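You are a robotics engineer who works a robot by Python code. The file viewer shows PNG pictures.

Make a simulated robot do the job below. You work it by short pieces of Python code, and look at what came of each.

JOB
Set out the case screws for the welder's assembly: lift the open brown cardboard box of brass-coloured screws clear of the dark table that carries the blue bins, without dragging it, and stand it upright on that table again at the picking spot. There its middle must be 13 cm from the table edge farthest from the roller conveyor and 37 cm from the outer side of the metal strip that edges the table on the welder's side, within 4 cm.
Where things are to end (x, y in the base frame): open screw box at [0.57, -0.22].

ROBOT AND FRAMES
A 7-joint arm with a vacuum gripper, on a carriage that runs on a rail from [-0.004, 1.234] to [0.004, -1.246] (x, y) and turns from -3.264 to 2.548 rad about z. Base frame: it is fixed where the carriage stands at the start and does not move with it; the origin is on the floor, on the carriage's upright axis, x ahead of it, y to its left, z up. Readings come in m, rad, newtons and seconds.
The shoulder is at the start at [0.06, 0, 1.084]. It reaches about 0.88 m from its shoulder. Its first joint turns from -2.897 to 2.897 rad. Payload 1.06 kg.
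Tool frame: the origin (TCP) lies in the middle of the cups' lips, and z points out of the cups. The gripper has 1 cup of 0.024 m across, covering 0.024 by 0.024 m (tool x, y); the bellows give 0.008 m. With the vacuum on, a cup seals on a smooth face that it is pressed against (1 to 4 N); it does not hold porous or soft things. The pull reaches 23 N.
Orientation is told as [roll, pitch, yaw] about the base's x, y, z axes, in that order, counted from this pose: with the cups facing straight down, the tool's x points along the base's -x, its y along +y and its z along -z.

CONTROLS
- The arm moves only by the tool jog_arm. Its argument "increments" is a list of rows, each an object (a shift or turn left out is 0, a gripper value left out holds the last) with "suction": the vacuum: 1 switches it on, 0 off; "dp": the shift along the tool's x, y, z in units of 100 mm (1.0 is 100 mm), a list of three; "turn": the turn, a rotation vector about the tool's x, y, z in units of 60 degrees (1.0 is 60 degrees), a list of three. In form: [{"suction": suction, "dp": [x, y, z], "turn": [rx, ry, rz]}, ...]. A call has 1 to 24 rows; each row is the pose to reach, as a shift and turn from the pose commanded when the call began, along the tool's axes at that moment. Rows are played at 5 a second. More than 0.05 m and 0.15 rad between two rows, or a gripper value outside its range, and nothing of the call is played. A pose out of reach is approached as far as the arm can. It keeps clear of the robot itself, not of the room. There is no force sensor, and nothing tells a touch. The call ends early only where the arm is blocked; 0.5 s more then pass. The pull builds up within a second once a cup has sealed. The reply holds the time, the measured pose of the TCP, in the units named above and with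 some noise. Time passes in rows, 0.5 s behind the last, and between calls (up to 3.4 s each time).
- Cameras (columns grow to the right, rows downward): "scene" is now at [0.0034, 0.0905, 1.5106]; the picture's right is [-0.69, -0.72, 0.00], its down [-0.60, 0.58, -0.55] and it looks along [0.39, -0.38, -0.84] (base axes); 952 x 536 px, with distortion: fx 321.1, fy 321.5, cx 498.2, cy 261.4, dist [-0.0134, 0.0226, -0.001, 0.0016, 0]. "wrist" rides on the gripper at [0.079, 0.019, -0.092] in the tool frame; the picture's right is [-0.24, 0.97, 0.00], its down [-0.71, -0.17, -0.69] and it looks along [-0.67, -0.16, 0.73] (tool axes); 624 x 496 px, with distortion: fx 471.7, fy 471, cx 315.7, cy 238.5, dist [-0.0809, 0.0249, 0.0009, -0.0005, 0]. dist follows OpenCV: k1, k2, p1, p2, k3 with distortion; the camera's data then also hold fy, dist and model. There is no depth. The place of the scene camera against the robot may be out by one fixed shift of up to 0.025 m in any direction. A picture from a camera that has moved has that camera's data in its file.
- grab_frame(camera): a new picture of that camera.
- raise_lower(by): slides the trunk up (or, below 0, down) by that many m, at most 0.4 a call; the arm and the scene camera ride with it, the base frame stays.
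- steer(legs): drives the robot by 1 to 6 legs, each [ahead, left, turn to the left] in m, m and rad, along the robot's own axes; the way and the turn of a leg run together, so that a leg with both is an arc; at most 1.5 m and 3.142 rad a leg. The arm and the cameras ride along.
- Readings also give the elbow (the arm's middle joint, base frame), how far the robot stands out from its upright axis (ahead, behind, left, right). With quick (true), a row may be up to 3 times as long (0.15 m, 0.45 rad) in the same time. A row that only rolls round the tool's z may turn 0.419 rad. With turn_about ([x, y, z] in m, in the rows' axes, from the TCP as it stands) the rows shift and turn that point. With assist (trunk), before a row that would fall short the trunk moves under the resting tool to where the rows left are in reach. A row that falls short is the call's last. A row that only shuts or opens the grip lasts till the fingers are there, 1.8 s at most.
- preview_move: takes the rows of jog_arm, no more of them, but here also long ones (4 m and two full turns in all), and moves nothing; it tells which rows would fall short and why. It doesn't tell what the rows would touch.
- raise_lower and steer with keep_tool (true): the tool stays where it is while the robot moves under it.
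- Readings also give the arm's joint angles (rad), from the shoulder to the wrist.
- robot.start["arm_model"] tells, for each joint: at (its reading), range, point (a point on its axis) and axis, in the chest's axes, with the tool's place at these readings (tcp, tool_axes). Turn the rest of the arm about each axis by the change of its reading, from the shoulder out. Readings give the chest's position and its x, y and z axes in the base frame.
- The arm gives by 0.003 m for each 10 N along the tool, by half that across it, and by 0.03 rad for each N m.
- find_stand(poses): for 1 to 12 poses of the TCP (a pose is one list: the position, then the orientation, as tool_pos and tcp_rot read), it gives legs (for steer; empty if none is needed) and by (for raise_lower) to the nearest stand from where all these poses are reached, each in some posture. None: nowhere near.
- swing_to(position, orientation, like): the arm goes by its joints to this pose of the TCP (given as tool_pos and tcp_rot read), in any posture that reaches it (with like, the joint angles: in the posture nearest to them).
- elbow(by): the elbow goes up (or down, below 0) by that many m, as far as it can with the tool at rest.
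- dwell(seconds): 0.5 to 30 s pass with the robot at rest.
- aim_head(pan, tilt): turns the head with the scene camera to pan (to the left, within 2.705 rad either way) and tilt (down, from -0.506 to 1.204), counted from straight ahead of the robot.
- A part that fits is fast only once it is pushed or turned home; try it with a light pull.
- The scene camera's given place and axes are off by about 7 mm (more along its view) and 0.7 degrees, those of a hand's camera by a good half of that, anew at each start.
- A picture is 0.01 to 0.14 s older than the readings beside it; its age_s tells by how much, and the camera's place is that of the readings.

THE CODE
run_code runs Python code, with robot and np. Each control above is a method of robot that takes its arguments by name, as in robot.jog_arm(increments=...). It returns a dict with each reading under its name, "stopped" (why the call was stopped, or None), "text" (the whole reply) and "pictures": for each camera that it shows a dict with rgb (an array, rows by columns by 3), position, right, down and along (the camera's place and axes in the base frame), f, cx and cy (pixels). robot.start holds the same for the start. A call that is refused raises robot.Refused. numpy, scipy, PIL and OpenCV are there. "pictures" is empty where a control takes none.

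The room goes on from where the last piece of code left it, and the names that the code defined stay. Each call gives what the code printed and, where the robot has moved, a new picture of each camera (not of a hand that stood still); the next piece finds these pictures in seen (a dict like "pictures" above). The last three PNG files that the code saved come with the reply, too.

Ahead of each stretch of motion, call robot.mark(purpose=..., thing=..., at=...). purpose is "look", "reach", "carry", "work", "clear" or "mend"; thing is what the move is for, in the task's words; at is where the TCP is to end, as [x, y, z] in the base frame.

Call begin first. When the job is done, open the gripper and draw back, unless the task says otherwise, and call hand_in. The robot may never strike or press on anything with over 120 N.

Request:
begin()

```text
The code runs in /workdir/runs/start0.
clock: 0.0
tool_pos: [0.2174, -0.363, 0.9474]
tcp_rot: [-0.001, 0.0, 0.001]
joint angles: [1.285, 0.33, 0.136, 2.108, -0.068, 0.707, -1.105]
elbow: [0.1056, -0.137, 1.3853]
trunk travel left (down, up): [-0.491, 0.099]
robot x, y, heading: [-0.0011, 0.0023, 0.002]
stands out: [0.27, 0.223, 1.445, 1.456]
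chest position: [-0.0008, -0.0, 1.0836]
chest axes: [[1.0, 0.0, 0.0], [0.0, 1.0, 0.0], [0.0, 0.0, 1.0]]
head pan, tilt: [-0.768, 0.993]
at 0 s; pictures: scene, wrist
```

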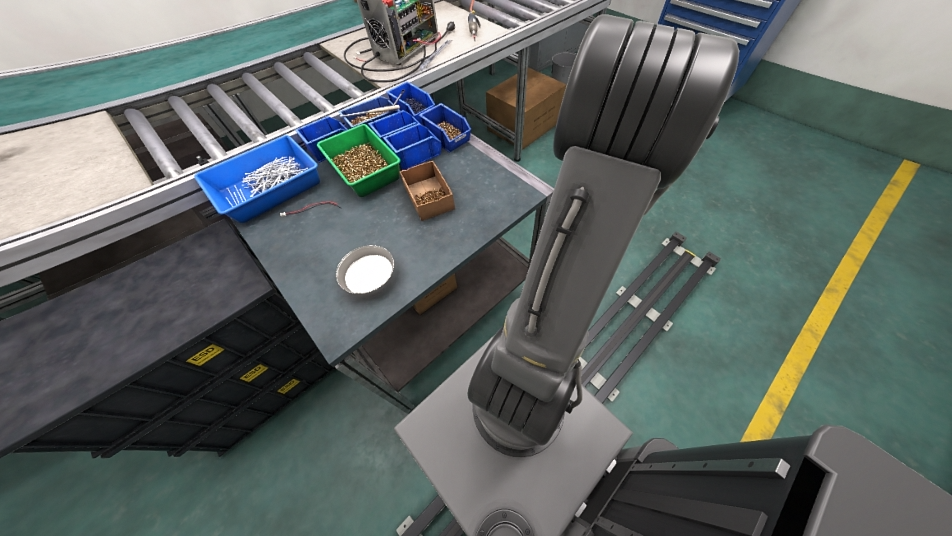

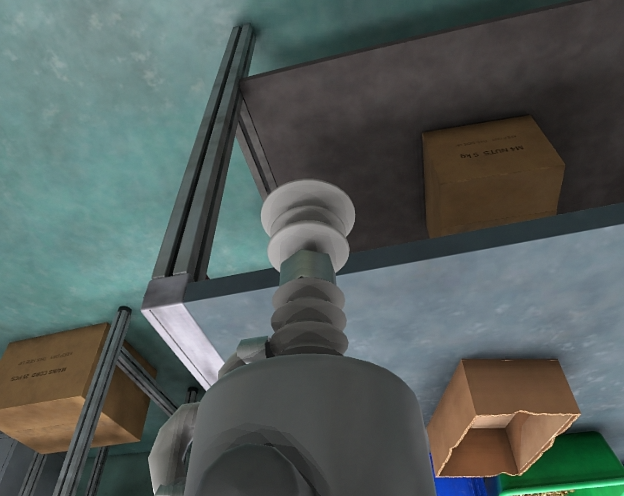

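```python
from PIL import Image
import cv2
s=robot.start
print(s.keys())
for k,v in s.items():
    if k not in('pictures','text'): print(k,v)
for n,p in s['pictures'].items():
    print(n,{k:v for k,v in p.items() if k!='rgb'})
    Image.fromarray(p['rgb']).save(f'{n}0.png')
im=s['pictures']['scene']['rgb']
Image.fromarray(im[60:380,180:580]).resize((1600,1280),Image.LANCZOS).save('z1.png')
Image.fromarray(im[140:240,380:480]).resize((1000,1000),Image.LANCZOS).save('z2.png')
Image.fromarray(s['pictures']['wrist']['rgb'][330:496,400:624]).resize((1344,996),Image.LANCZOS).save('z3.png')
```

```text
dict_keys(['stopped', 'text', 'clock', 'tool_pos', 'tcp_rot', 'joint angles', 'elbow', 'trunk travel left (down, up)', 'robot x, y, heading', 'stands out', 'chest position', 'chest axes', 'head pan, tilt', 'pictures', 'arm_model'])
stopped None
clock 0.0
tool_pos [0.2174, -0.363, 0.9474]
tcp_rot [-0.001, 0.0, 0.001]
joint angles [1.285, 0.33, 0.136, 2.108, -0.068, 0.707, -1.105]
elbow [0.1056, -0.137, 1.3853]
trunk travel left (down, up) [-0.491, 0.099]
robot x, y, heading [-0.0011, 0.0023, 0.002]
stands out [0.27, 0.223, 1.445, 1.456]
chest position [-0.0008, -0.0, 1.0836]
chest axes [[1.0, 0.0, 0.0], [0.0, 1.0, 0.0], [0.0, 0.0, 1.0]]
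head pan, tilt [-0.768, 0.993]
arm_model {'at': [1.28526, 0.32969, 0.13631, 2.10906, -0.06789, 0.70686, -1.10444], 'range': [[-2.86234, 2.86234], [-1.46608, 2.05949], [-2.56563, 2.56563], [0.03491, 2.56563], [-2.86234, 2.86234], [-2.00713, 2.00713], [-3.00197, 3.00197]], 'point': [[0.06, 0.0, -0.1637], [0.06, 0.0, 0.0], [0.0691, -0.0309, 0.0941], [0.1048, -0.1348, 0.3016], [0.1477, -0.2255, 0.241], [0.2167, -0.3627, 0.0612], [0.2167, -0.3627, -0.0088]], 'axis': [[0.0, 0.0, -1.0], [0.9595, 0.2817, 0.0], [0.0912, -0.3107, 0.9461], [0.9144, 0.4025, 0.044], [0.292, -0.5801, -0.7604], [0.8932, 0.4496, 0.0], [0.0, 0.0, -1.0]], 'slides': [False, False, False, False, False, False, False], 'tcp': [0.2167, -0.3627, -0.1368], 'tool_axes': [[-1.0, 0.0, 0.0], [0.0, 1.0, 0.0], [0.0, 0.0, -1.0]]}
scene {'position': array([0.0034, 0.0905, 1.5106]), 'right': array([-0.6945, -0.7195,  0.    ]), 'down': array([-0.6026,  0.5817, -0.5463]), 'along': array([ 0.3931, -0.3794, -0.8376]), 'f': 321.1, 'cx': 498.2, 'cy': 261.4, 'fy': 321.5, 'dist': array([-0.0134,  0.0226, -0.001 ,  0.0016,  0.    ]), 'model': 'radial', 'age_s': 0.109}
wrist {'position': array([ 0.1379, -0.343 ,  1.0399]), 'right': array([2.363e-01, 9.717e-01, 7.000e-04]), 'down': array([ 0.7081, -0.1726,  0.6847]), 'along': array([ 0.6654, -0.1612, -0.7288]), 'f': 471.7, 'cx': 315.7, 'cy': 238.5, 'fy': 471.0, 'dist': array([-0.0809,  0.0249,  0.0009, -0.0005,  0.    ]), 'model': 'radial', 'age_s': 0.109}
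at 0 s; pictures: z1.png, z2.png, z3.png
```

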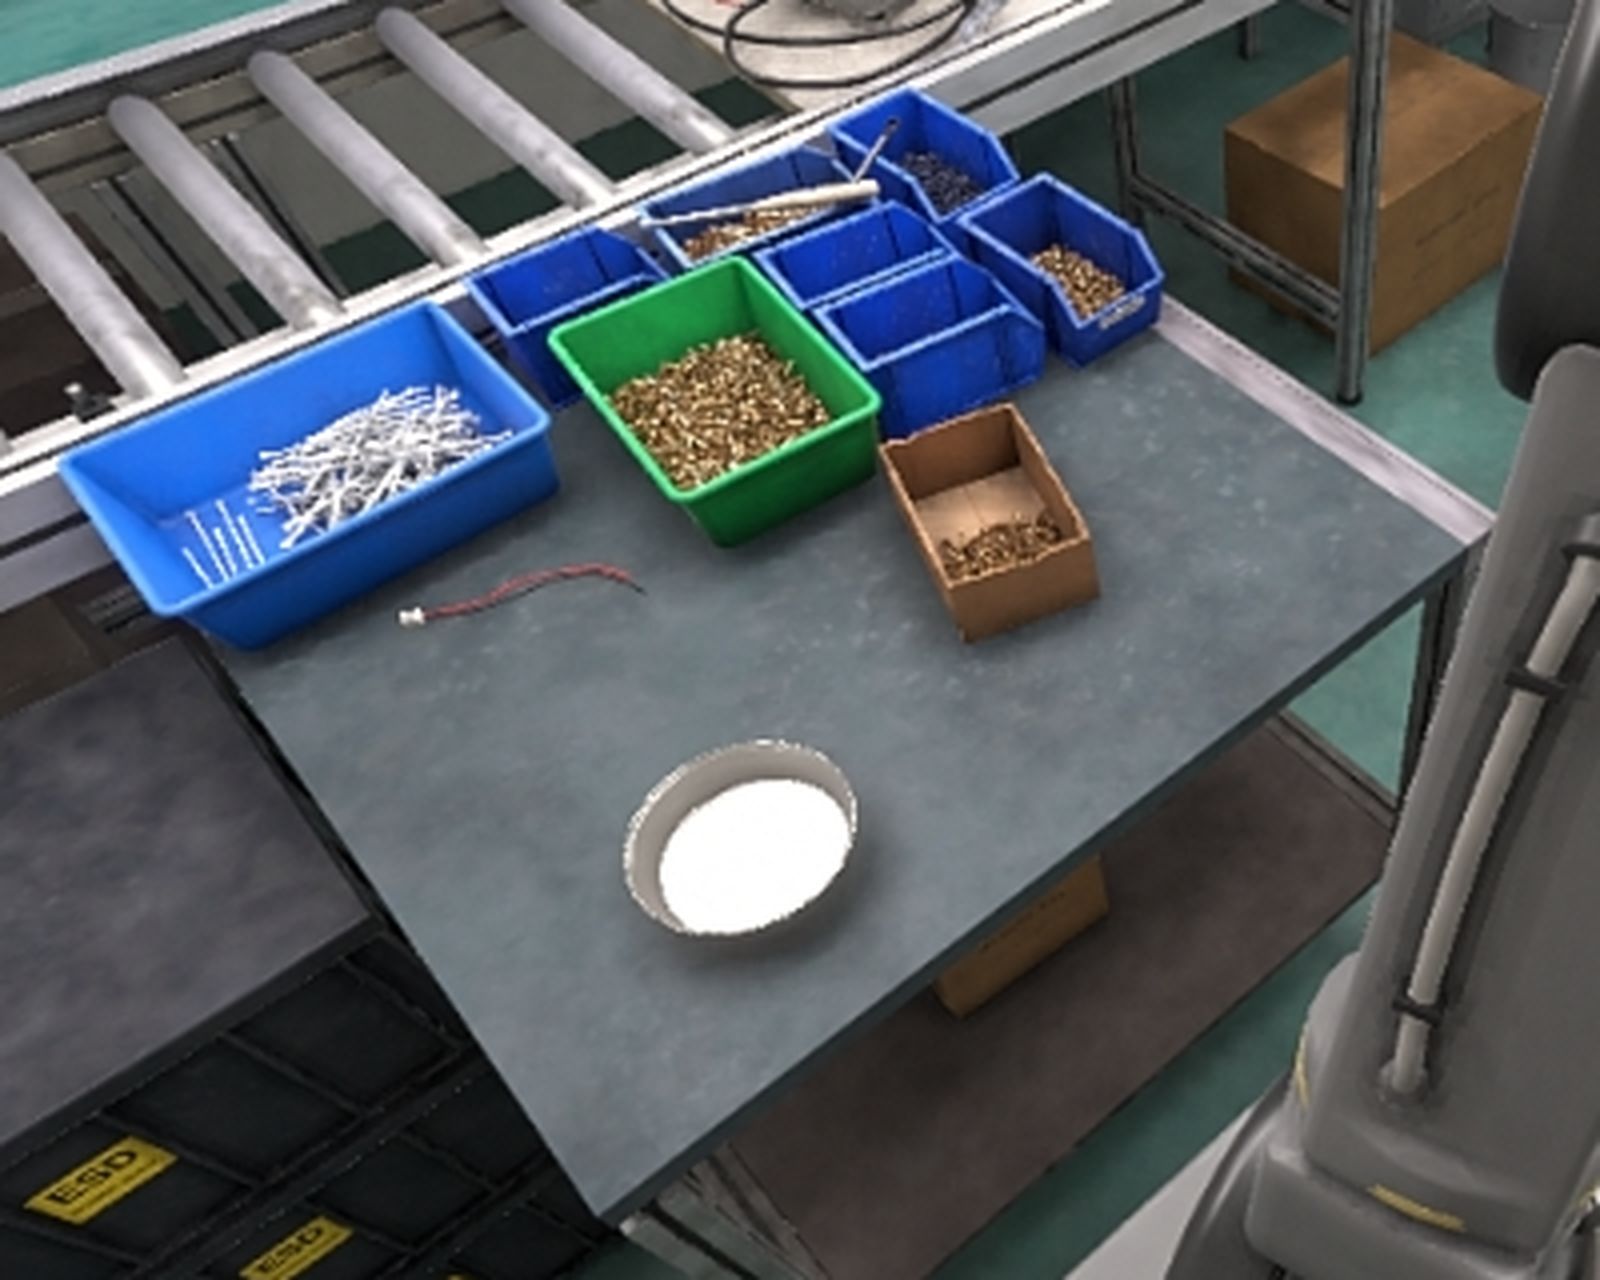

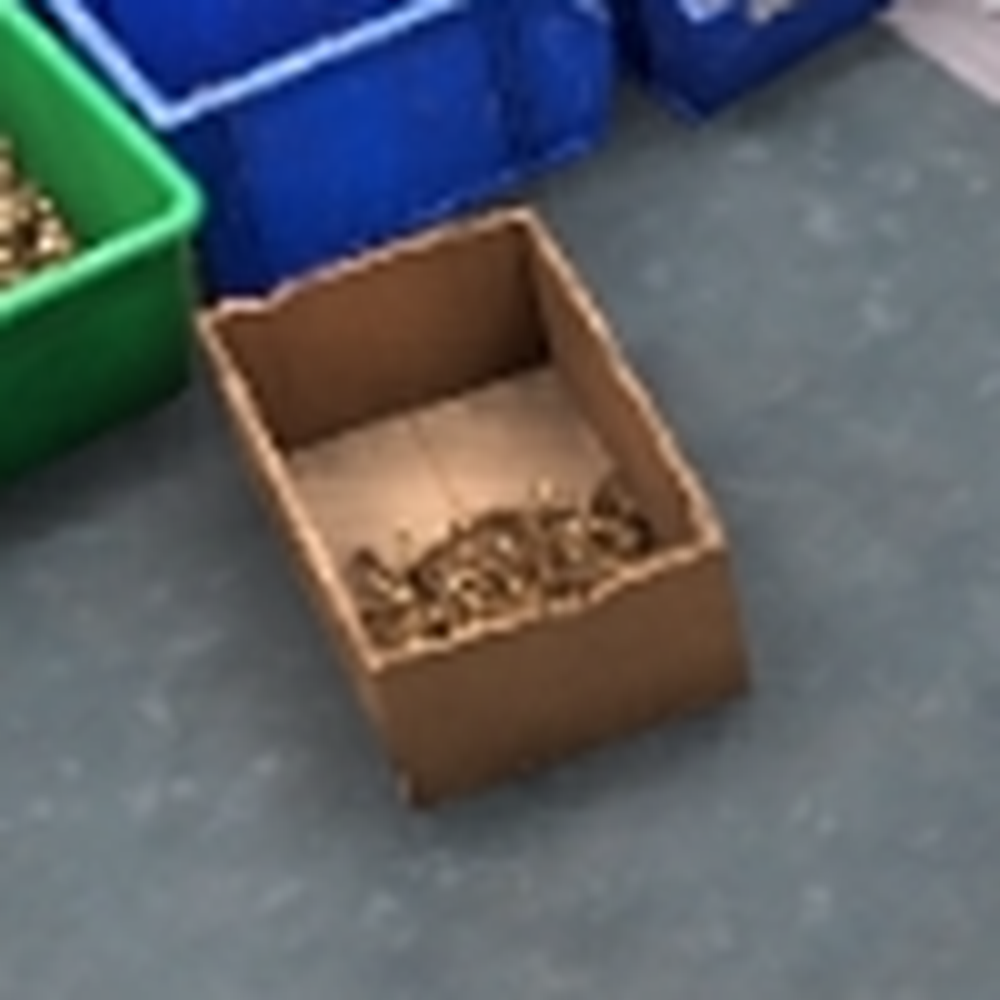

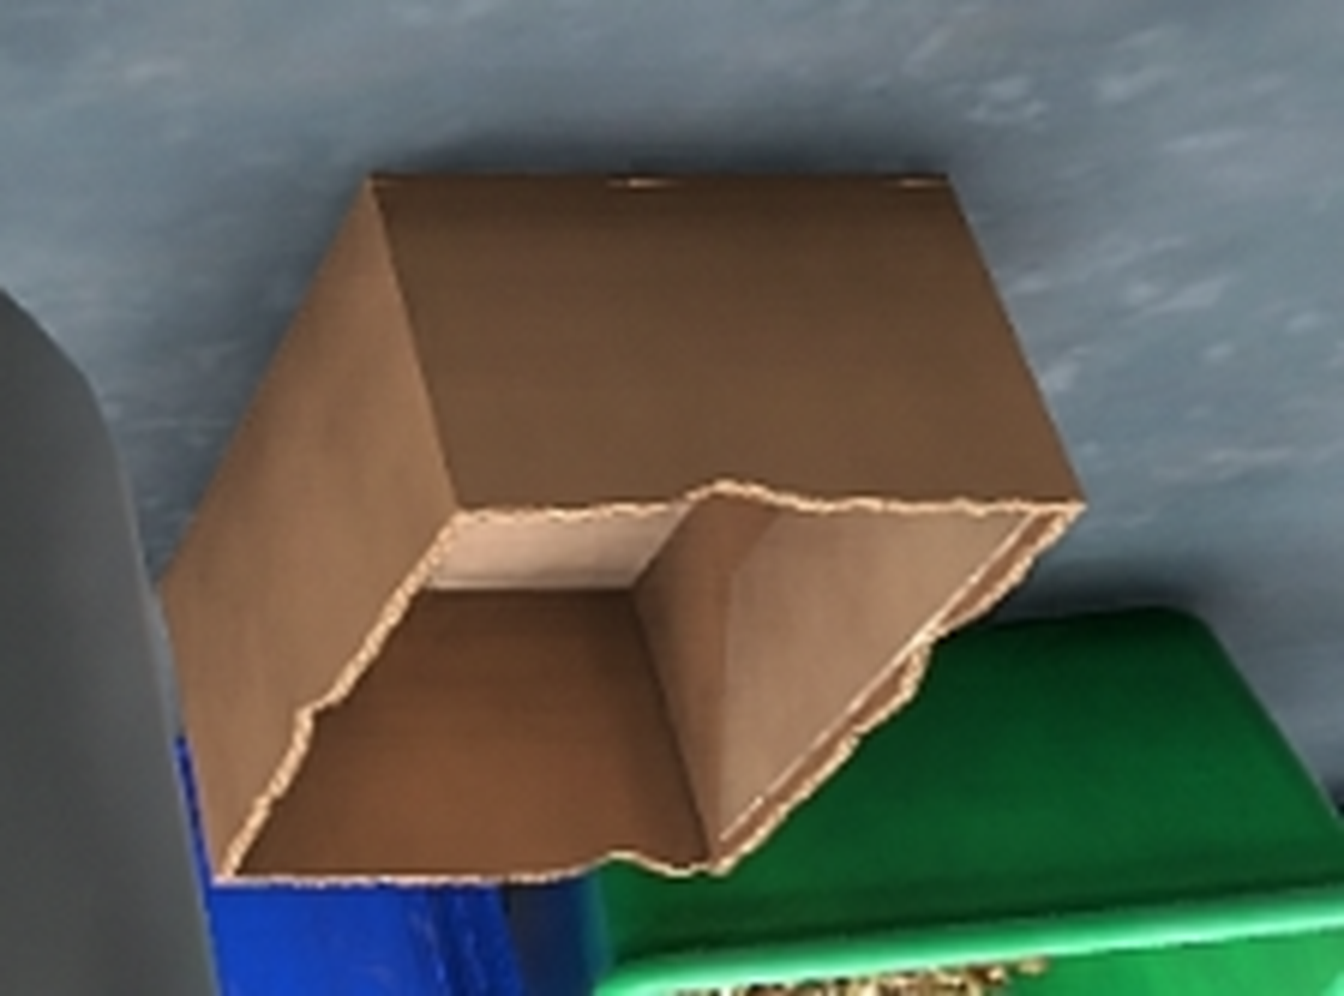

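```python
def ray(p,uv):
    K=np.array([[p['f'],0,p['cx']],[0,p.get('fy',p['f']),p['cy']],[0,0,1]])
    n=cv2.undistortPoints(np.array([[uv]],float),K,np.array(p['dist'],float))[0,0]
    d=n[0]*np.array(p['right'])+n[1]*np.array(p['down'])+np.array(p['along'])
    return np.array(p['position']),d/np.linalg.norm(d)
def tri(*obs):
    A=np.zeros((3,3));b=np.zeros(3);rs=[]
    for p,uv in obs:
        o,d=ray(p,uv);M=np.eye(3)-np.outer(d,d);A+=M;b+=M@o;rs.append((o,M))
    x=np.linalg.solve(A,b)
    return x,[round(float(np.linalg.norm(M@(x-o))),4) for o,M in rs]
def onz(p,uv,z):
    o,d=ray(p,uv);return o+d*(z-o[2])/d[2]
def proj(p,X):
    X=np.atleast_2d(X)-p['position']
    c=np.stack([X@p['right'],X@p['down'],X@p['along']],1)
    K=np.array([[p['f'],0,p['cx']],[0,p.get('fy',p['f']),p['cy']],[0,0,1]])
    return cv2.projectPoints(c,np.zeros(3),np.zeros(3),K,np.array(p['dist'],float))[0][:,0]
S0=s['pictures']['scene'];W0=s['pictures']['wrist']
sz=lambda x,y:(380+x/10-.5,140+y/10-.5)
wz=lambda x,y:(400+x/6-.5,330+y/6-.5)
pts={'tNL':(sz(380,665),wz(1085,505)),'tNR':(sz(722,540),wz(455,515)),'tFR':(sz(525,210),wz(218,882)),'tFL':(sz(202,318),wz(722,872)),'bNL':(sz(415,805),wz(948,176)),'bNR':(sz(748,688),wz(370,178)),'iFL':(sz(285,455),wz(636,590))}
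for k,(a,b) in pts.items():
    x,e=tri((S0,a),(W0,b));print(k,x.round(4),e)
Image.fromarray(im[120:240,460:580]).resize((1200,1200),Image.LANCZOS).save('z1.png')
Image.fromarray(W0['rgb'][240:420,110:290]).resize((1080,1080),Image.LANCZOS).save('z2.png')
Image.fromarray(W0['rgb']).resize((1248,992),Image.LANCZOS).save('z3.png')
```

```text
tNL [ 0.6263 -0.1875  0.8255] [0.0034, 0.0034]
tNR [ 0.5965 -0.2912  0.8259] [0.0044, 0.0044]
tFR [ 0.7531 -0.3386  0.8263] [0.0038, 0.0038]
tFL [ 0.7861 -0.2355  0.824 ] [0.0037, 0.0037]
bNL [ 0.6311 -0.1869  0.7594] [0.0028, 0.0028]
bNR [ 0.5968 -0.2916  0.7616] [0.0045, 0.0045]
iFL [ 0.7709 -0.2407  0.7704] [0.0016, 0.0016]
at 0 s; pictures: z1.png, z2.png, z3.png
```

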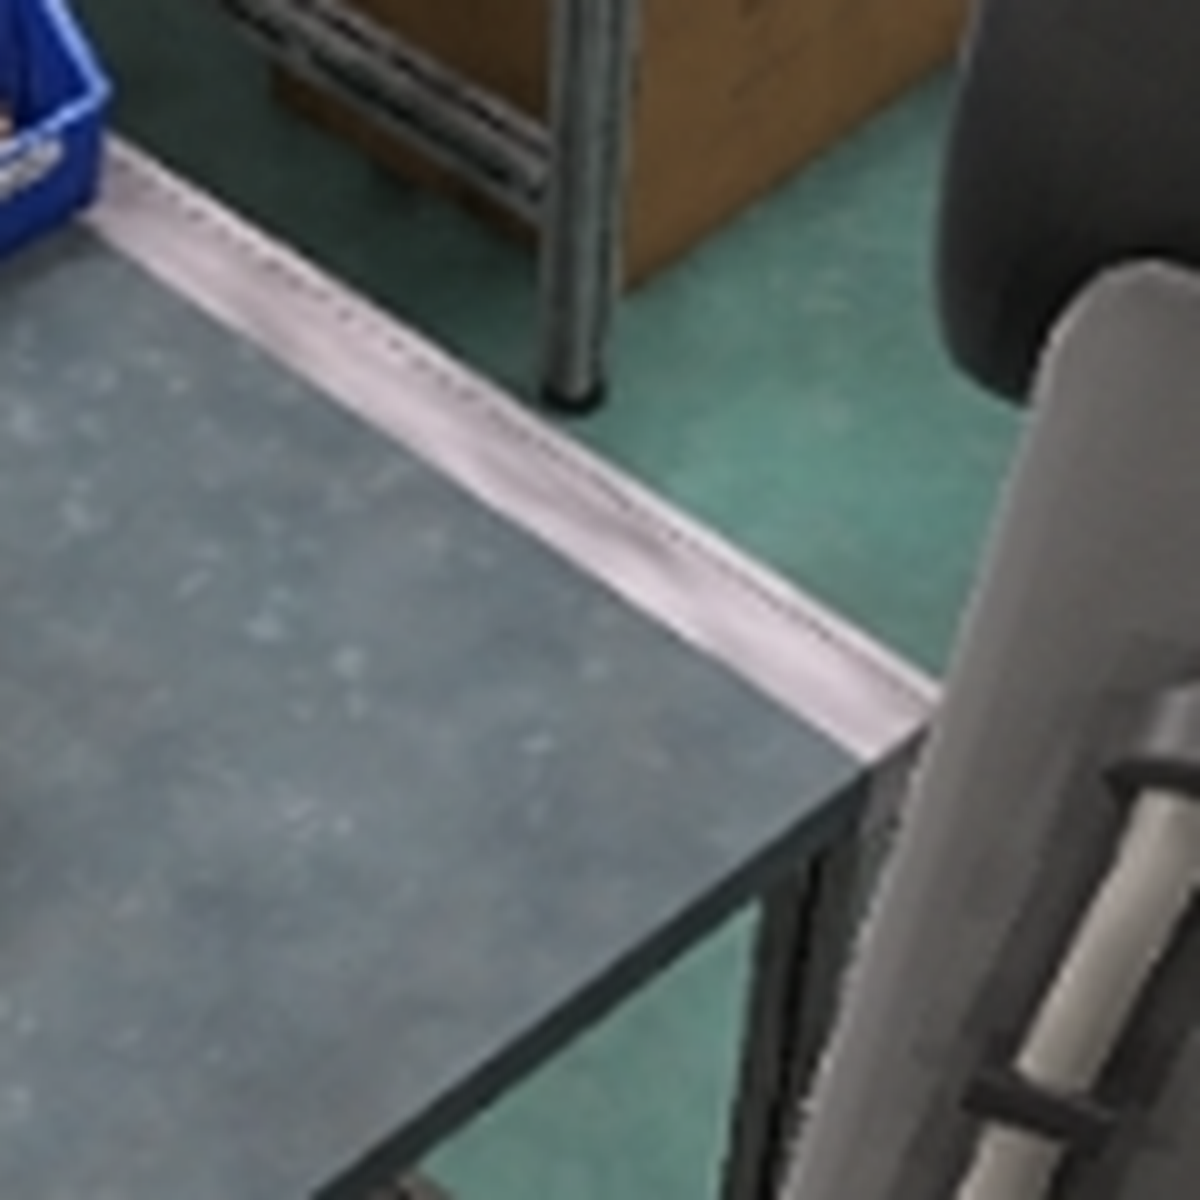

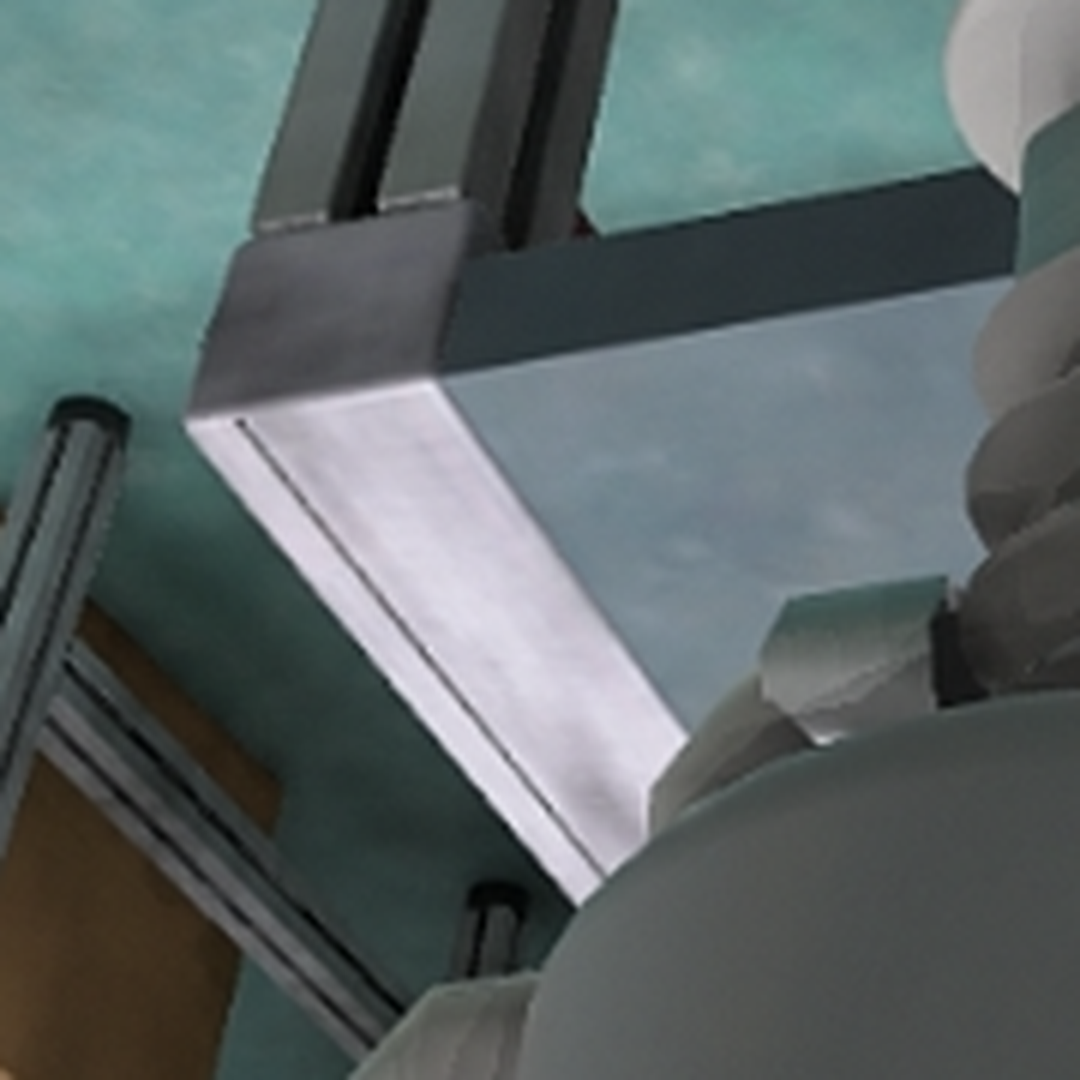

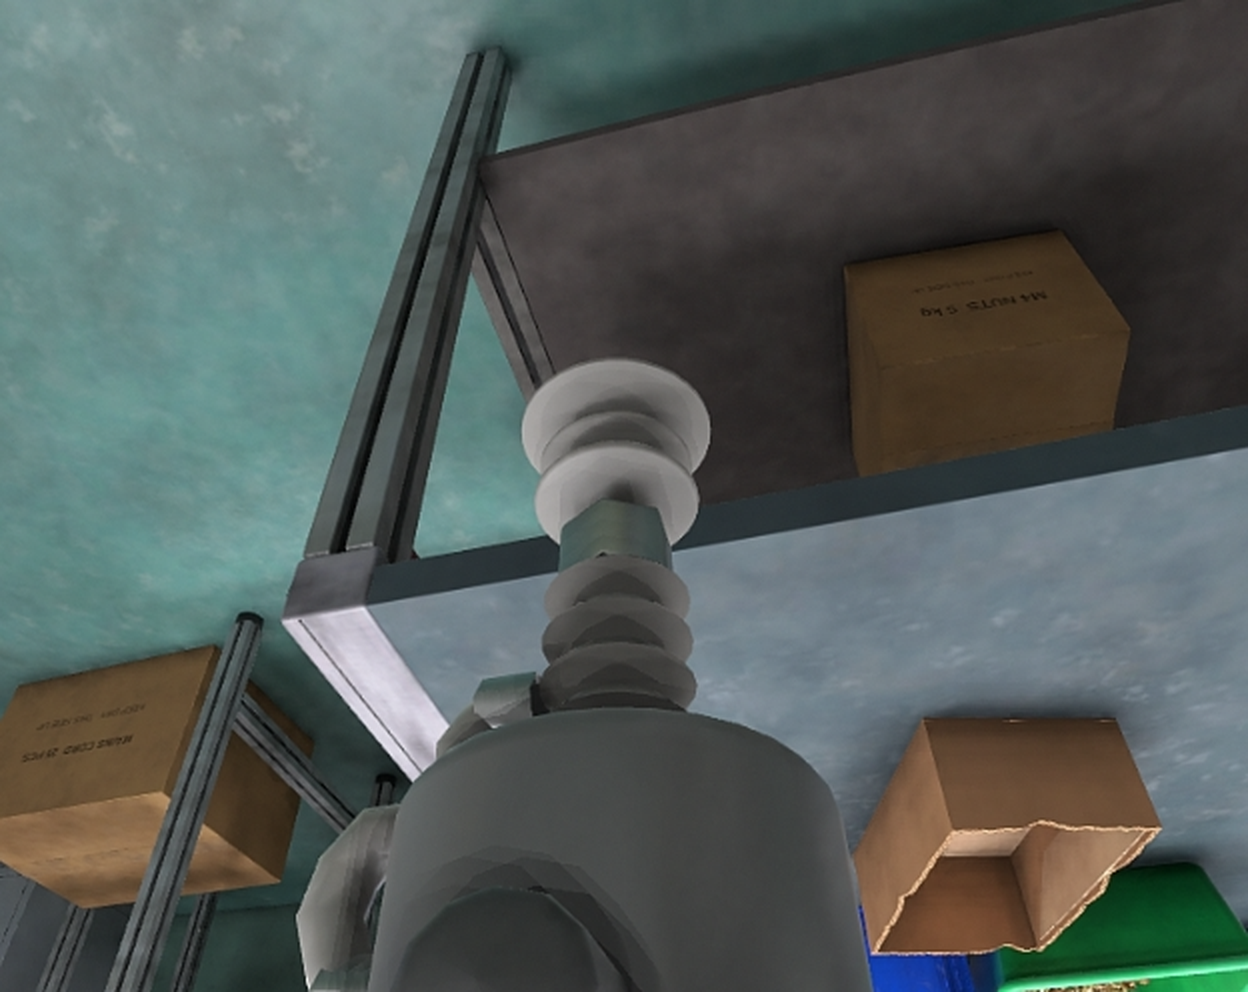

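```python
x,e=tri((S0,(460+87.0-.5,120+76.3-.5)),(W0,(110+435/6-.5,240+378/6-.5)));print('strip inner corner',x.round(4),e)
zt=0.76
print('wrist: outer corner',onz(W0,(110+186/6-.5,240+422/6-.5),zt).round(4),'outer far',onz(W0,(110+578/6-.5,240+905/6-.5),zt).round(4))
print('wrist edge',onz(W0,(110+1010/6-.5,240+277/6-.5),zt).round(4),onz(W0,(622,225),zt).round(4))
z1=lambda x,y:(180+x/4-.5,60+y/4-.5)
for n,uv in dict(cornerL=(600,1215),edge=(1100,838),stripout=(1165,298),stripout2=(1490,520),leftedge=(245,690)).items(): print(n,onz(S0,z1(*uv),zt).round(3))
for n,uv in dict(a=(625,865),b=(858,820),c=(765,742),d=(715,937)).items(): print('bowl rim',n,onz(S0,z1(*uv),zt+.04).round(3))
for uv in [(345,560),(400,545),(420,560),(450,530),(500,510),(545,490),(620,470),(285,455),(552,362),(418,415),(455,500)]: print(uv,onz(S0,sz(*uv),0.764).round(4))
print('green',onz(S0,z1(725,548),zt).round(3),onz(S0,z1(875,475),zt).round(3),onz(S0,z1(880,400),zt+.085).round(3))
# more frames for averaging
fr=[robot.grab_frame(camera='scene')['pictures']['scene']['rgb'].astype(float) for i in range(6)]
av=np.mean(fr,0).astype(np.uint8)
Image.fromarray(av[155:225,395:465]).resize((1120,1120),Image.BICUBIC).save('z1.png')
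```

```text
strip inner corner [ 0.4227 -0.5294  0.7755] [0.0049, 0.0049]
wrist: outer corner [ 0.4451 -0.5909  0.76  ] outer far [ 0.6031 -0.59    0.76  ]
wrist edge [ 0.442  -0.4518  0.76  ] [ 0.4379 -0.1576  0.76  ]
cornerL [0.425 0.228 0.76 ]
edge [ 0.421 -0.146  0.76 ]
stripout [ 0.839 -0.572  0.76 ]
stripout2 [ 0.435 -0.57   0.76 ]
leftedge [0.962 0.23  0.76 ]
bowl rim a [0.596 0.101 0.8  ]
bowl rim b [ 0.52  -0.027  0.8  ]
bowl rim c [ 0.618 -0.017  0.8  ]
bowl rim d [0.51  0.086 0.8  ]
(345, 560) [ 0.723  -0.2282  0.764 ]
(400, 545) [ 0.7161 -0.2449  0.764 ]
(420, 560) [ 0.7062 -0.2455  0.764 ]
(450, 530) [ 0.7103 -0.2605  0.764 ]
(500, 510) [ 0.7062 -0.2776  0.764 ]
(545, 490) [ 0.7033 -0.2937  0.764 ]
(620, 470) [ 0.6935 -0.3171  0.764 ]
(285, 455) [ 0.7758 -0.242   0.764 ]
(552, 362) [ 0.7496 -0.3325  0.764 ]
(418, 415) [ 0.7605 -0.2848  0.764 ]
(455, 500) [ 0.7201 -0.2698  0.764 ]
green [ 0.843 -0.103  0.76 ] [ 0.829 -0.239  0.76 ] [ 0.804 -0.252  0.845]
at 0 s; pictures: z1.png
```

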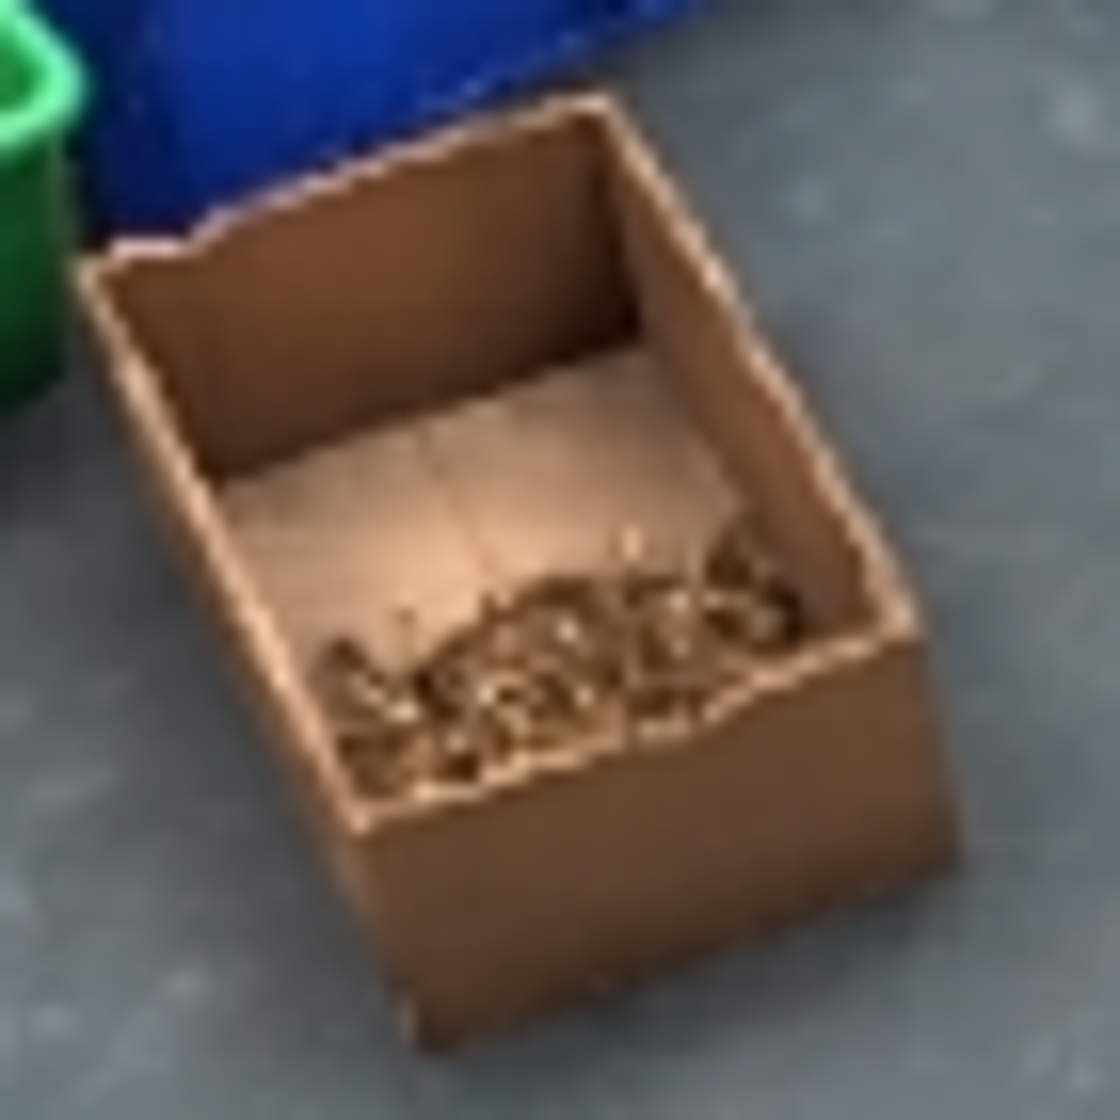

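```python
from scipy.spatial.transform import Rotation as Rot
R0=np.diag([-1.,1,-1])
def Rof(rpy): return Rot.from_euler('xyz',rpy).as_matrix()@R0
for k in ['bNL','bNR']: print(k,onz(W0,pts[k][1],0.76).round(4))
for k in ['tNL','tNR','tFR','tFL']: print(k,onz(W0,pts[k][1],0.826).round(4))
print('iFL',onz(W0,pts['iFL'][1],0.763).round(4))
def rows_to(cur,Rc,path,suction=None):
    out=[]
    for P in path:
        r={'dp':list(map(float,Rc.T@(np.array(P)-cur)*10))}
        if suction is not None:r['suction']=suction
        out.append(r)
    return out
cur=np.array(s['tool_pos'])
print(robot.preview_move(increments=rows_to(cur,R0,[[0.66,-0.26,0.95]]))['text'])
for x in (0.72,0.73,0.74):
    print(robot.find_stand(poses=[[x,-0.28,0.757,0,0,0],[x,-0.28,0.83,0,0,0],[0.61,-0.235,0.76,0,0,0],[0.61,-0.235,0.88,0,0,0]])['text'])
```

```text
bNL [ 0.6348 -0.1877  0.76  ]
bNR [ 0.6066 -0.2934  0.76  ]
tNL [ 0.6319 -0.1883  0.826 ]
tNR [ 0.6046 -0.2934  0.826 ]
tFR [ 0.7625 -0.3412  0.826 ]
tFL [ 0.7888 -0.2377  0.826 ]
iFL [ 0.7916 -0.2385  0.763 ]
every row is in reach
legs: None
by: None
legs: None
by: None
legs: None
by: None
at 0 s; pictures: scene, wrist
```

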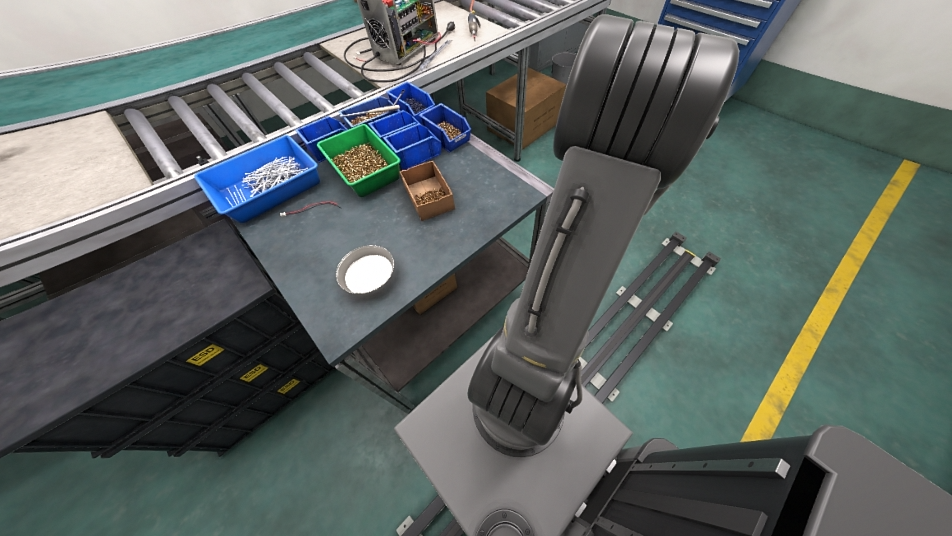

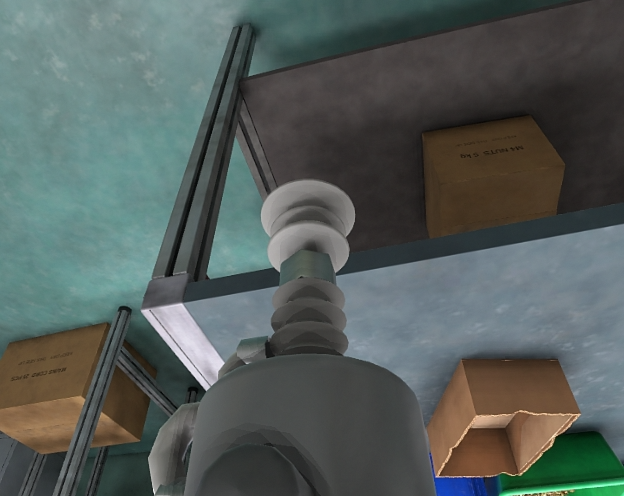

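```python
for x in (0.66,0.68,0.70,0.71,0.72,0.73):
    print(x,robot.find_stand(poses=[[x,-0.28,0.757,0,0,0]])['text'].replace('\n','; '))
for x in (0.70,0.72,0.73,0.735,0.74,0.745,0.75):
    print(x,robot.preview_move(increments=rows_to(cur,R0,[[0.6,0,0.9],[x,0,0.886]]))['text'])
```

```text
0.66 legs: [[0.0008, -0.2216, 0.0]]; by: -0.1
0.68 legs: [[0.0008, -0.2216, 0.0]]; by: -0.1
0.7 legs: [[0.0008, -0.2216, 0.0]]; by: -0.1
0.71 legs: None; by: None
0.72 legs: None; by: None
0.73 legs: None; by: None
0.7 every row is in reach
0.72 every row is in reach
0.73 every row is in reach
0.735 every row is in reach
0.74 every row is in reach
0.745 every row is in reach
0.75 would fall short: row 2 (row 2: the arm is stretched; short by 0.006 m and 0.0 rad; no clear posture reaches the last pose from here; it does with the tool turned by [0.367, -0.367, 0.0] rad about the base axes; with assist the robot looks for a place from which the rows are in reach)
at 0 s; pictures: scene, wrist
```

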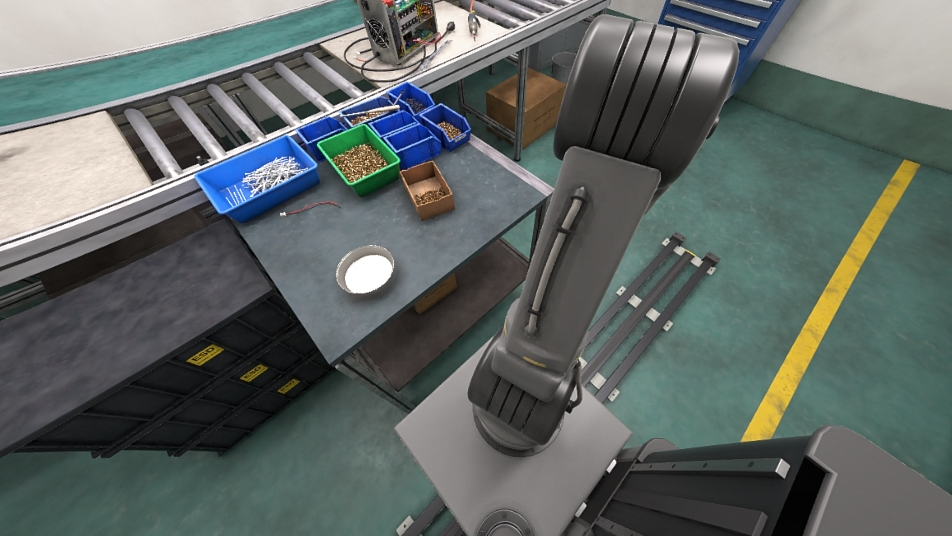

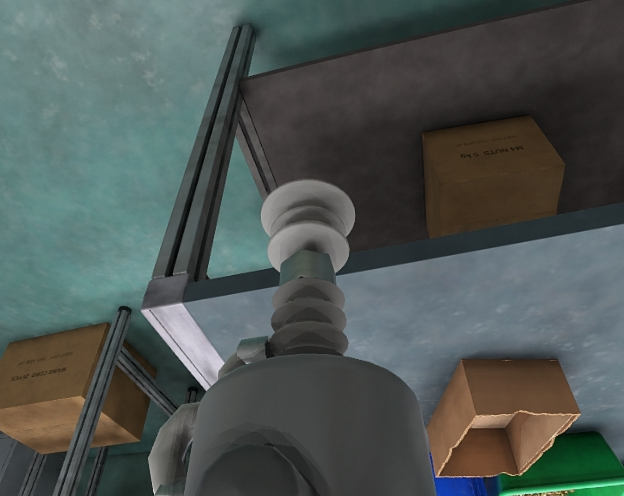

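```python
def line(a,b,n):
    a=np.array(a,float);b=np.array(b,float)
    return [a+(b-a)*(1-np.cos(np.pi*(i+1)/n))/2 for i in range(n)]
def show(r):
    print({k:r[k] for k in r if k not in('pictures','text')})
H=[0.665,-0.26,0.955]
rows=rows_to(cur,Rof(s['tcp_rot']),line(cur,H,16),0)
print(robot.preview_move(increments=rows)['text'])
robot.mark(purpose='reach',thing='open brown cardboard box of screws',at=H)
r=robot.jog_arm(increments=rows);show(r)
S1=r['pictures'].get('scene');W1=r['pictures'].get('wrist')
```

```text
every row is in reach
{'stopped': None, 'clock': 3.6, 'tool_pos': [0.6647, -0.2612, 0.9568], 'tcp_rot': [-0.001, 0.0, 0.001], 'joint angles': [0.466, 1.11, 0.168, 0.7, -0.155, 1.339, -0.356], 'elbow': [0.3426, -0.1356, 1.1981], "joints allow a turn about the tool's z of": [3.491, -2.793], 'trunk travel left (down, up)': [-0.491, 0.099], 'robot x, y, heading': [-0.0011, 0.0023, 0.002], 'stands out': [0.714, 0.223, 1.445, 1.456], 'chest position': [-0.0007, -0.0, 1.0836], 'chest axes': [[1.0, 0.0, -0.0001], [0.0, 1.0, 0.0], [0.0001, 0.0, 1.0]], 'head pan, tilt': [-0.768, 0.993]}
at 4 s; pictures: scene, wrist
```

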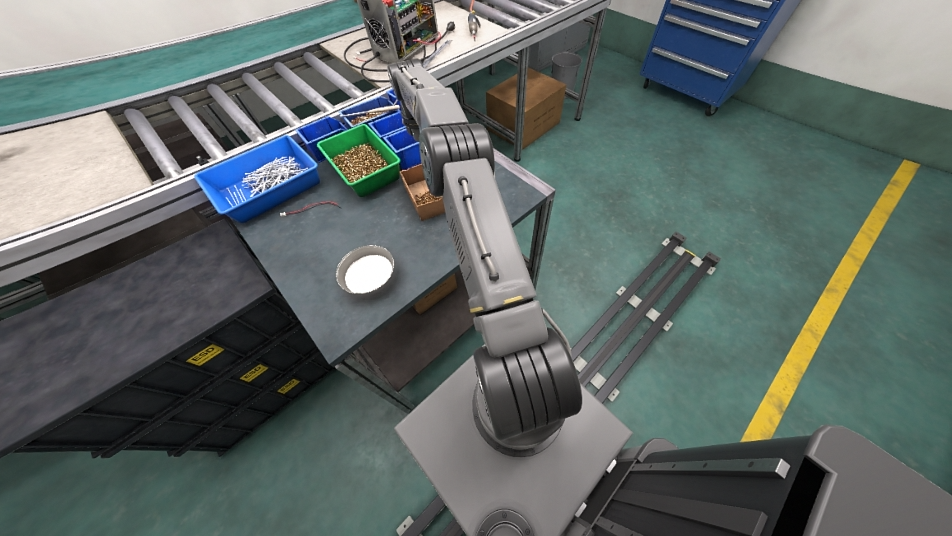

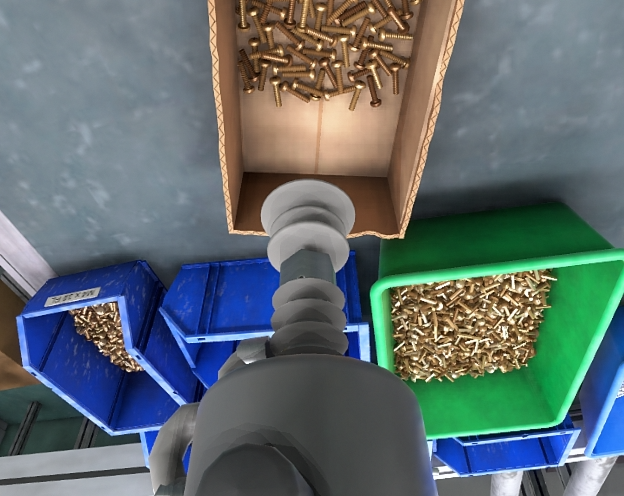

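```python
W1=seen['wrist'];S1=seen['scene']
print({k:v for k,v in W1.items() if k!='rgb'})
Image.fromarray(W1['rgb'][0:260,190:480]).resize((1450,1300),Image.BICUBIC).save('z1.png')
Image.fromarray(S1['rgb'][50:230,360:500]).resize((980,1260),Image.BICUBIC).save('z2.png')
```

```text
{'position': array([ 0.5874, -0.2422,  1.049 ]), 'right': array([2.356e-01, 9.718e-01, 8.000e-04]), 'down': array([ 0.7078, -0.1722,  0.6851]), 'along': array([ 0.666 , -0.1609, -0.7284]), 'f': 471.7, 'cx': 315.7, 'cy': 238.5, 'fy': 471.0, 'dist': array([-0.0809,  0.0249,  0.0009, -0.0005,  0.    ]), 'model': 'radial', 'age_s': 0.126}
at 4 s; pictures: z1.png, z2.png
```

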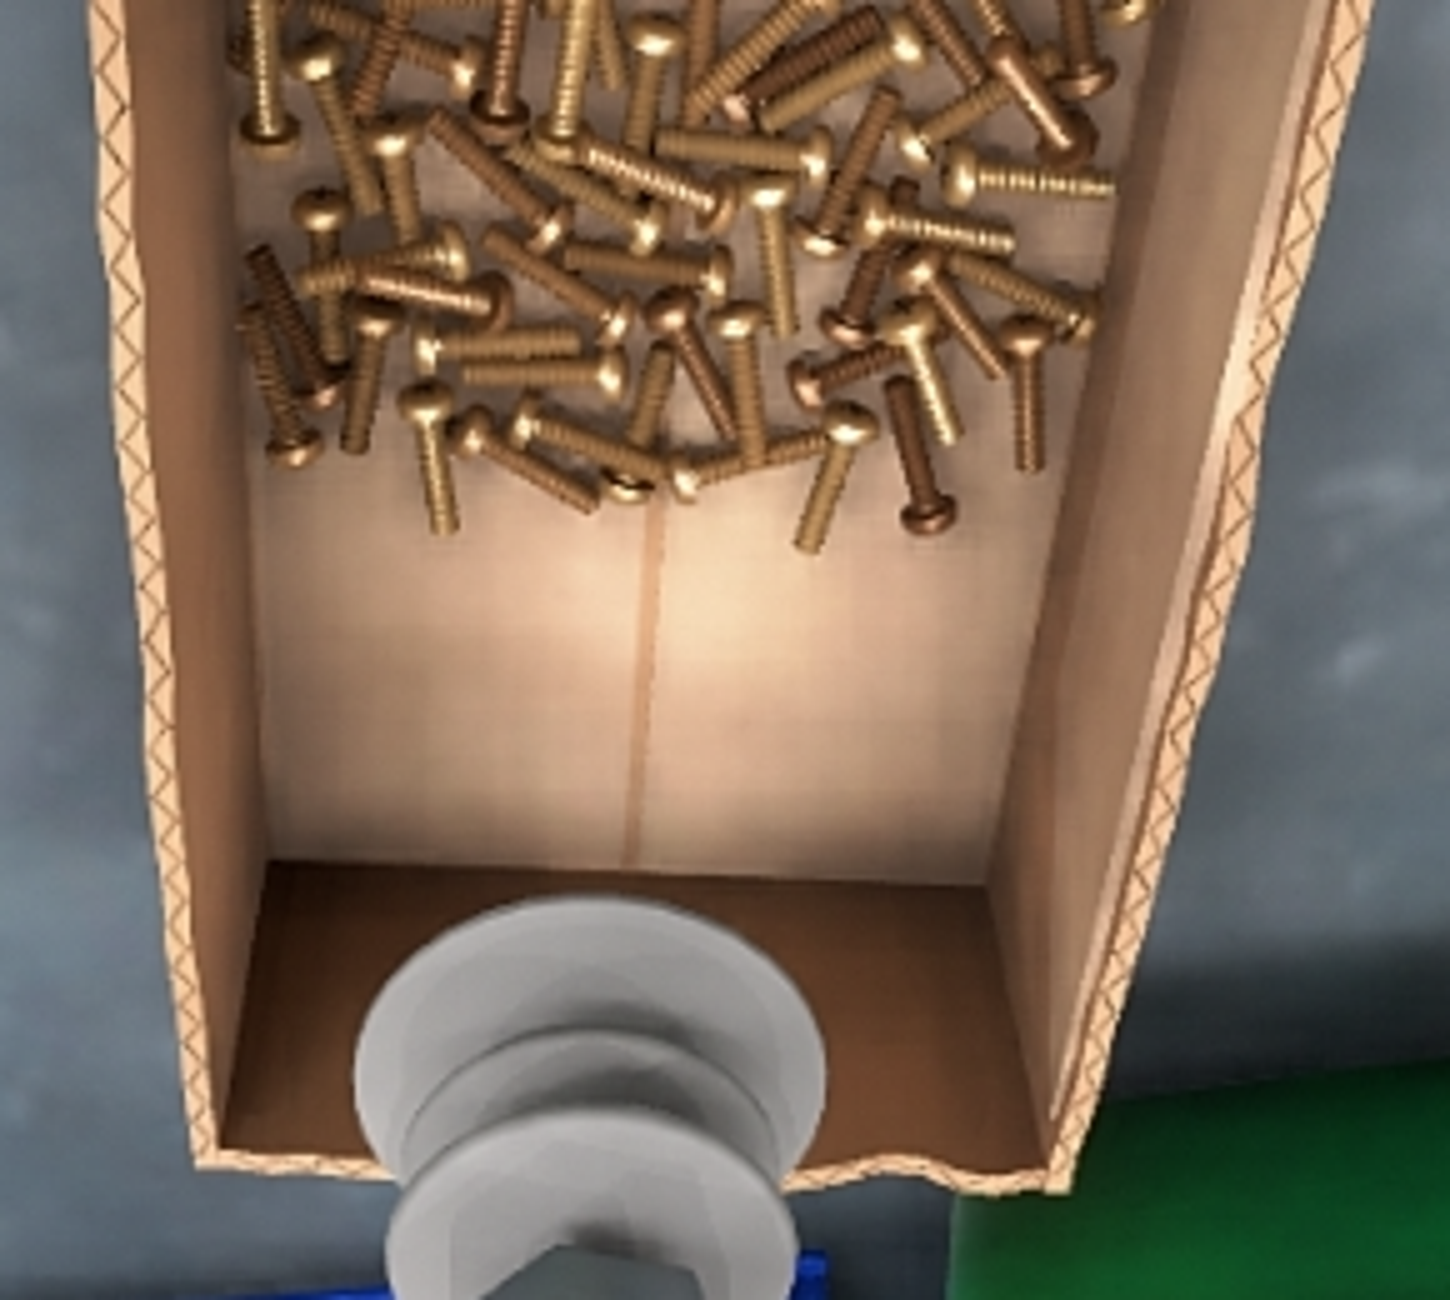

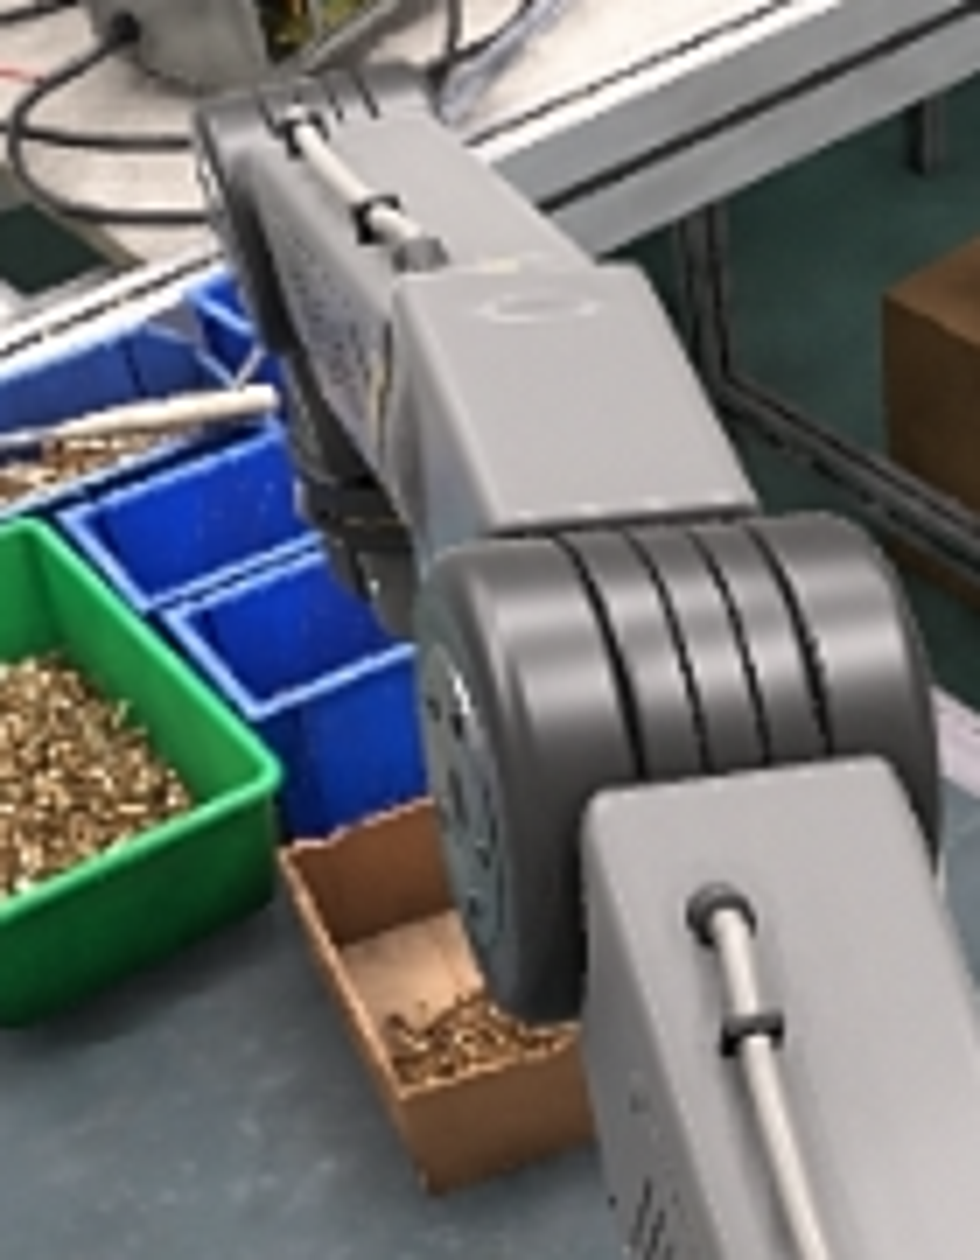

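```python
w1=lambda x,y:(190+x/5-.5,y/5-.5)
for k,a,b in [('tFR',wz(218,882),w1(197,1168)),('tFL',wz(722,874),w1(1070,1192)),('iFL',wz(636,590),w1(988,886)),('notch',wz(620,855),w1(905,1160))]:
    x,e=tri((W0,a),(W1,b));print(k,x.round(4),e)
for z in (0.756,0.763):
  print('z',z)
  for n,uv in dict(iFR=(270,858),iFL=(988,886),seamfar=(630,868),seamnear=(655,505),s1=(445,532),s2=(595,512),s3=(628,502),s4=(685,500),s5=(808,553),s6=(928,535),s7=(295,465),wallR=(250,500),wallL=(1060,500)).items(): print(' ',n,onz(W1,w1(*uv),z).round(4))
r1=robot.grab_frame(camera='wrist');W1b=r1['pictures']['wrist']
print(r1.keys(),W1b['position'])
tp=np.array(r['tool_pos'])
print('tcp proj',proj(W1,tp),'seen cup centre',w1(590,1075))
th=np.linspace(0,2*np.pi,60)
c=proj(W1,tp+0.012*np.stack([np.cos(th),np.sin(th),0*th],1));print(c.min(0),c.max(0),'seen',w1(355,897),w1(826,0))
```

```text
tFR [ 0.774  -0.3432  0.8235] [0.0024, 0.0024]
tFL [ 0.8103 -0.235   0.8195] [0.0007, 0.0007]
iFL [ 0.8031 -0.2378  0.7584] [0.0011, 0.0011]
notch [ 0.8028 -0.2559  0.8158] [0.0006, 0.0006]
z 0.756
  iFR [ 0.7745 -0.3433  0.756 ]
  iFL [ 0.8052 -0.2388  0.756 ]
  seamfar [ 0.7892 -0.2911  0.756 ]
  seamnear [ 0.732  -0.2737  0.756 ]
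  s1 [ 0.7292 -0.3023  0.756 ]
  s2 [ 0.7311 -0.2818  0.756 ]
  s3 [ 0.7308 -0.2771  0.756 ]
  s4 [ 0.7323 -0.2696  0.756 ]
  s5 [ 0.7439 -0.255   0.756 ]
  s6 [ 0.745  -0.2386  0.756 ]
  s7 [ 0.7149 -0.3189  0.756 ]
  wallR [ 0.7183 -0.3264  0.756 ]
  wallL [ 0.7439 -0.2205  0.756 ]
z 0.763
  iFR [ 0.7701 -0.3409  0.763 ]
  iFL [ 0.8    -0.2389  0.763 ]
  seamfar [ 0.7844 -0.2899  0.763 ]
  seamnear [ 0.7286 -0.2729  0.763 ]
  s1 [ 0.7258 -0.3008  0.763 ]
  s2 [ 0.7277 -0.2808  0.763 ]
  s3 [ 0.7273 -0.2763  0.763 ]
  s4 [ 0.7288 -0.269   0.763 ]
  s5 [ 0.7401 -0.2547  0.763 ]
  s6 [ 0.7412 -0.2387  0.763 ]
  s7 [ 0.7119 -0.317   0.763 ]
  wallR [ 0.7152 -0.3244  0.763 ]
  wallL [ 0.7402 -0.221   0.763 ]
dict_keys(['stopped', 'text', 'taken', 'pictures']) [ 0.5874 -0.2422  1.049 ]
tcp proj [[314.43596158 218.45155215]] seen cup centre (307.5, 214.5)
[267.89273773 180.81553667] [360.98699484 251.39567948] seen (260.5, 178.9) (354.7, -0.5)
at 4 s; pictures: none, as the robot has not moved
```

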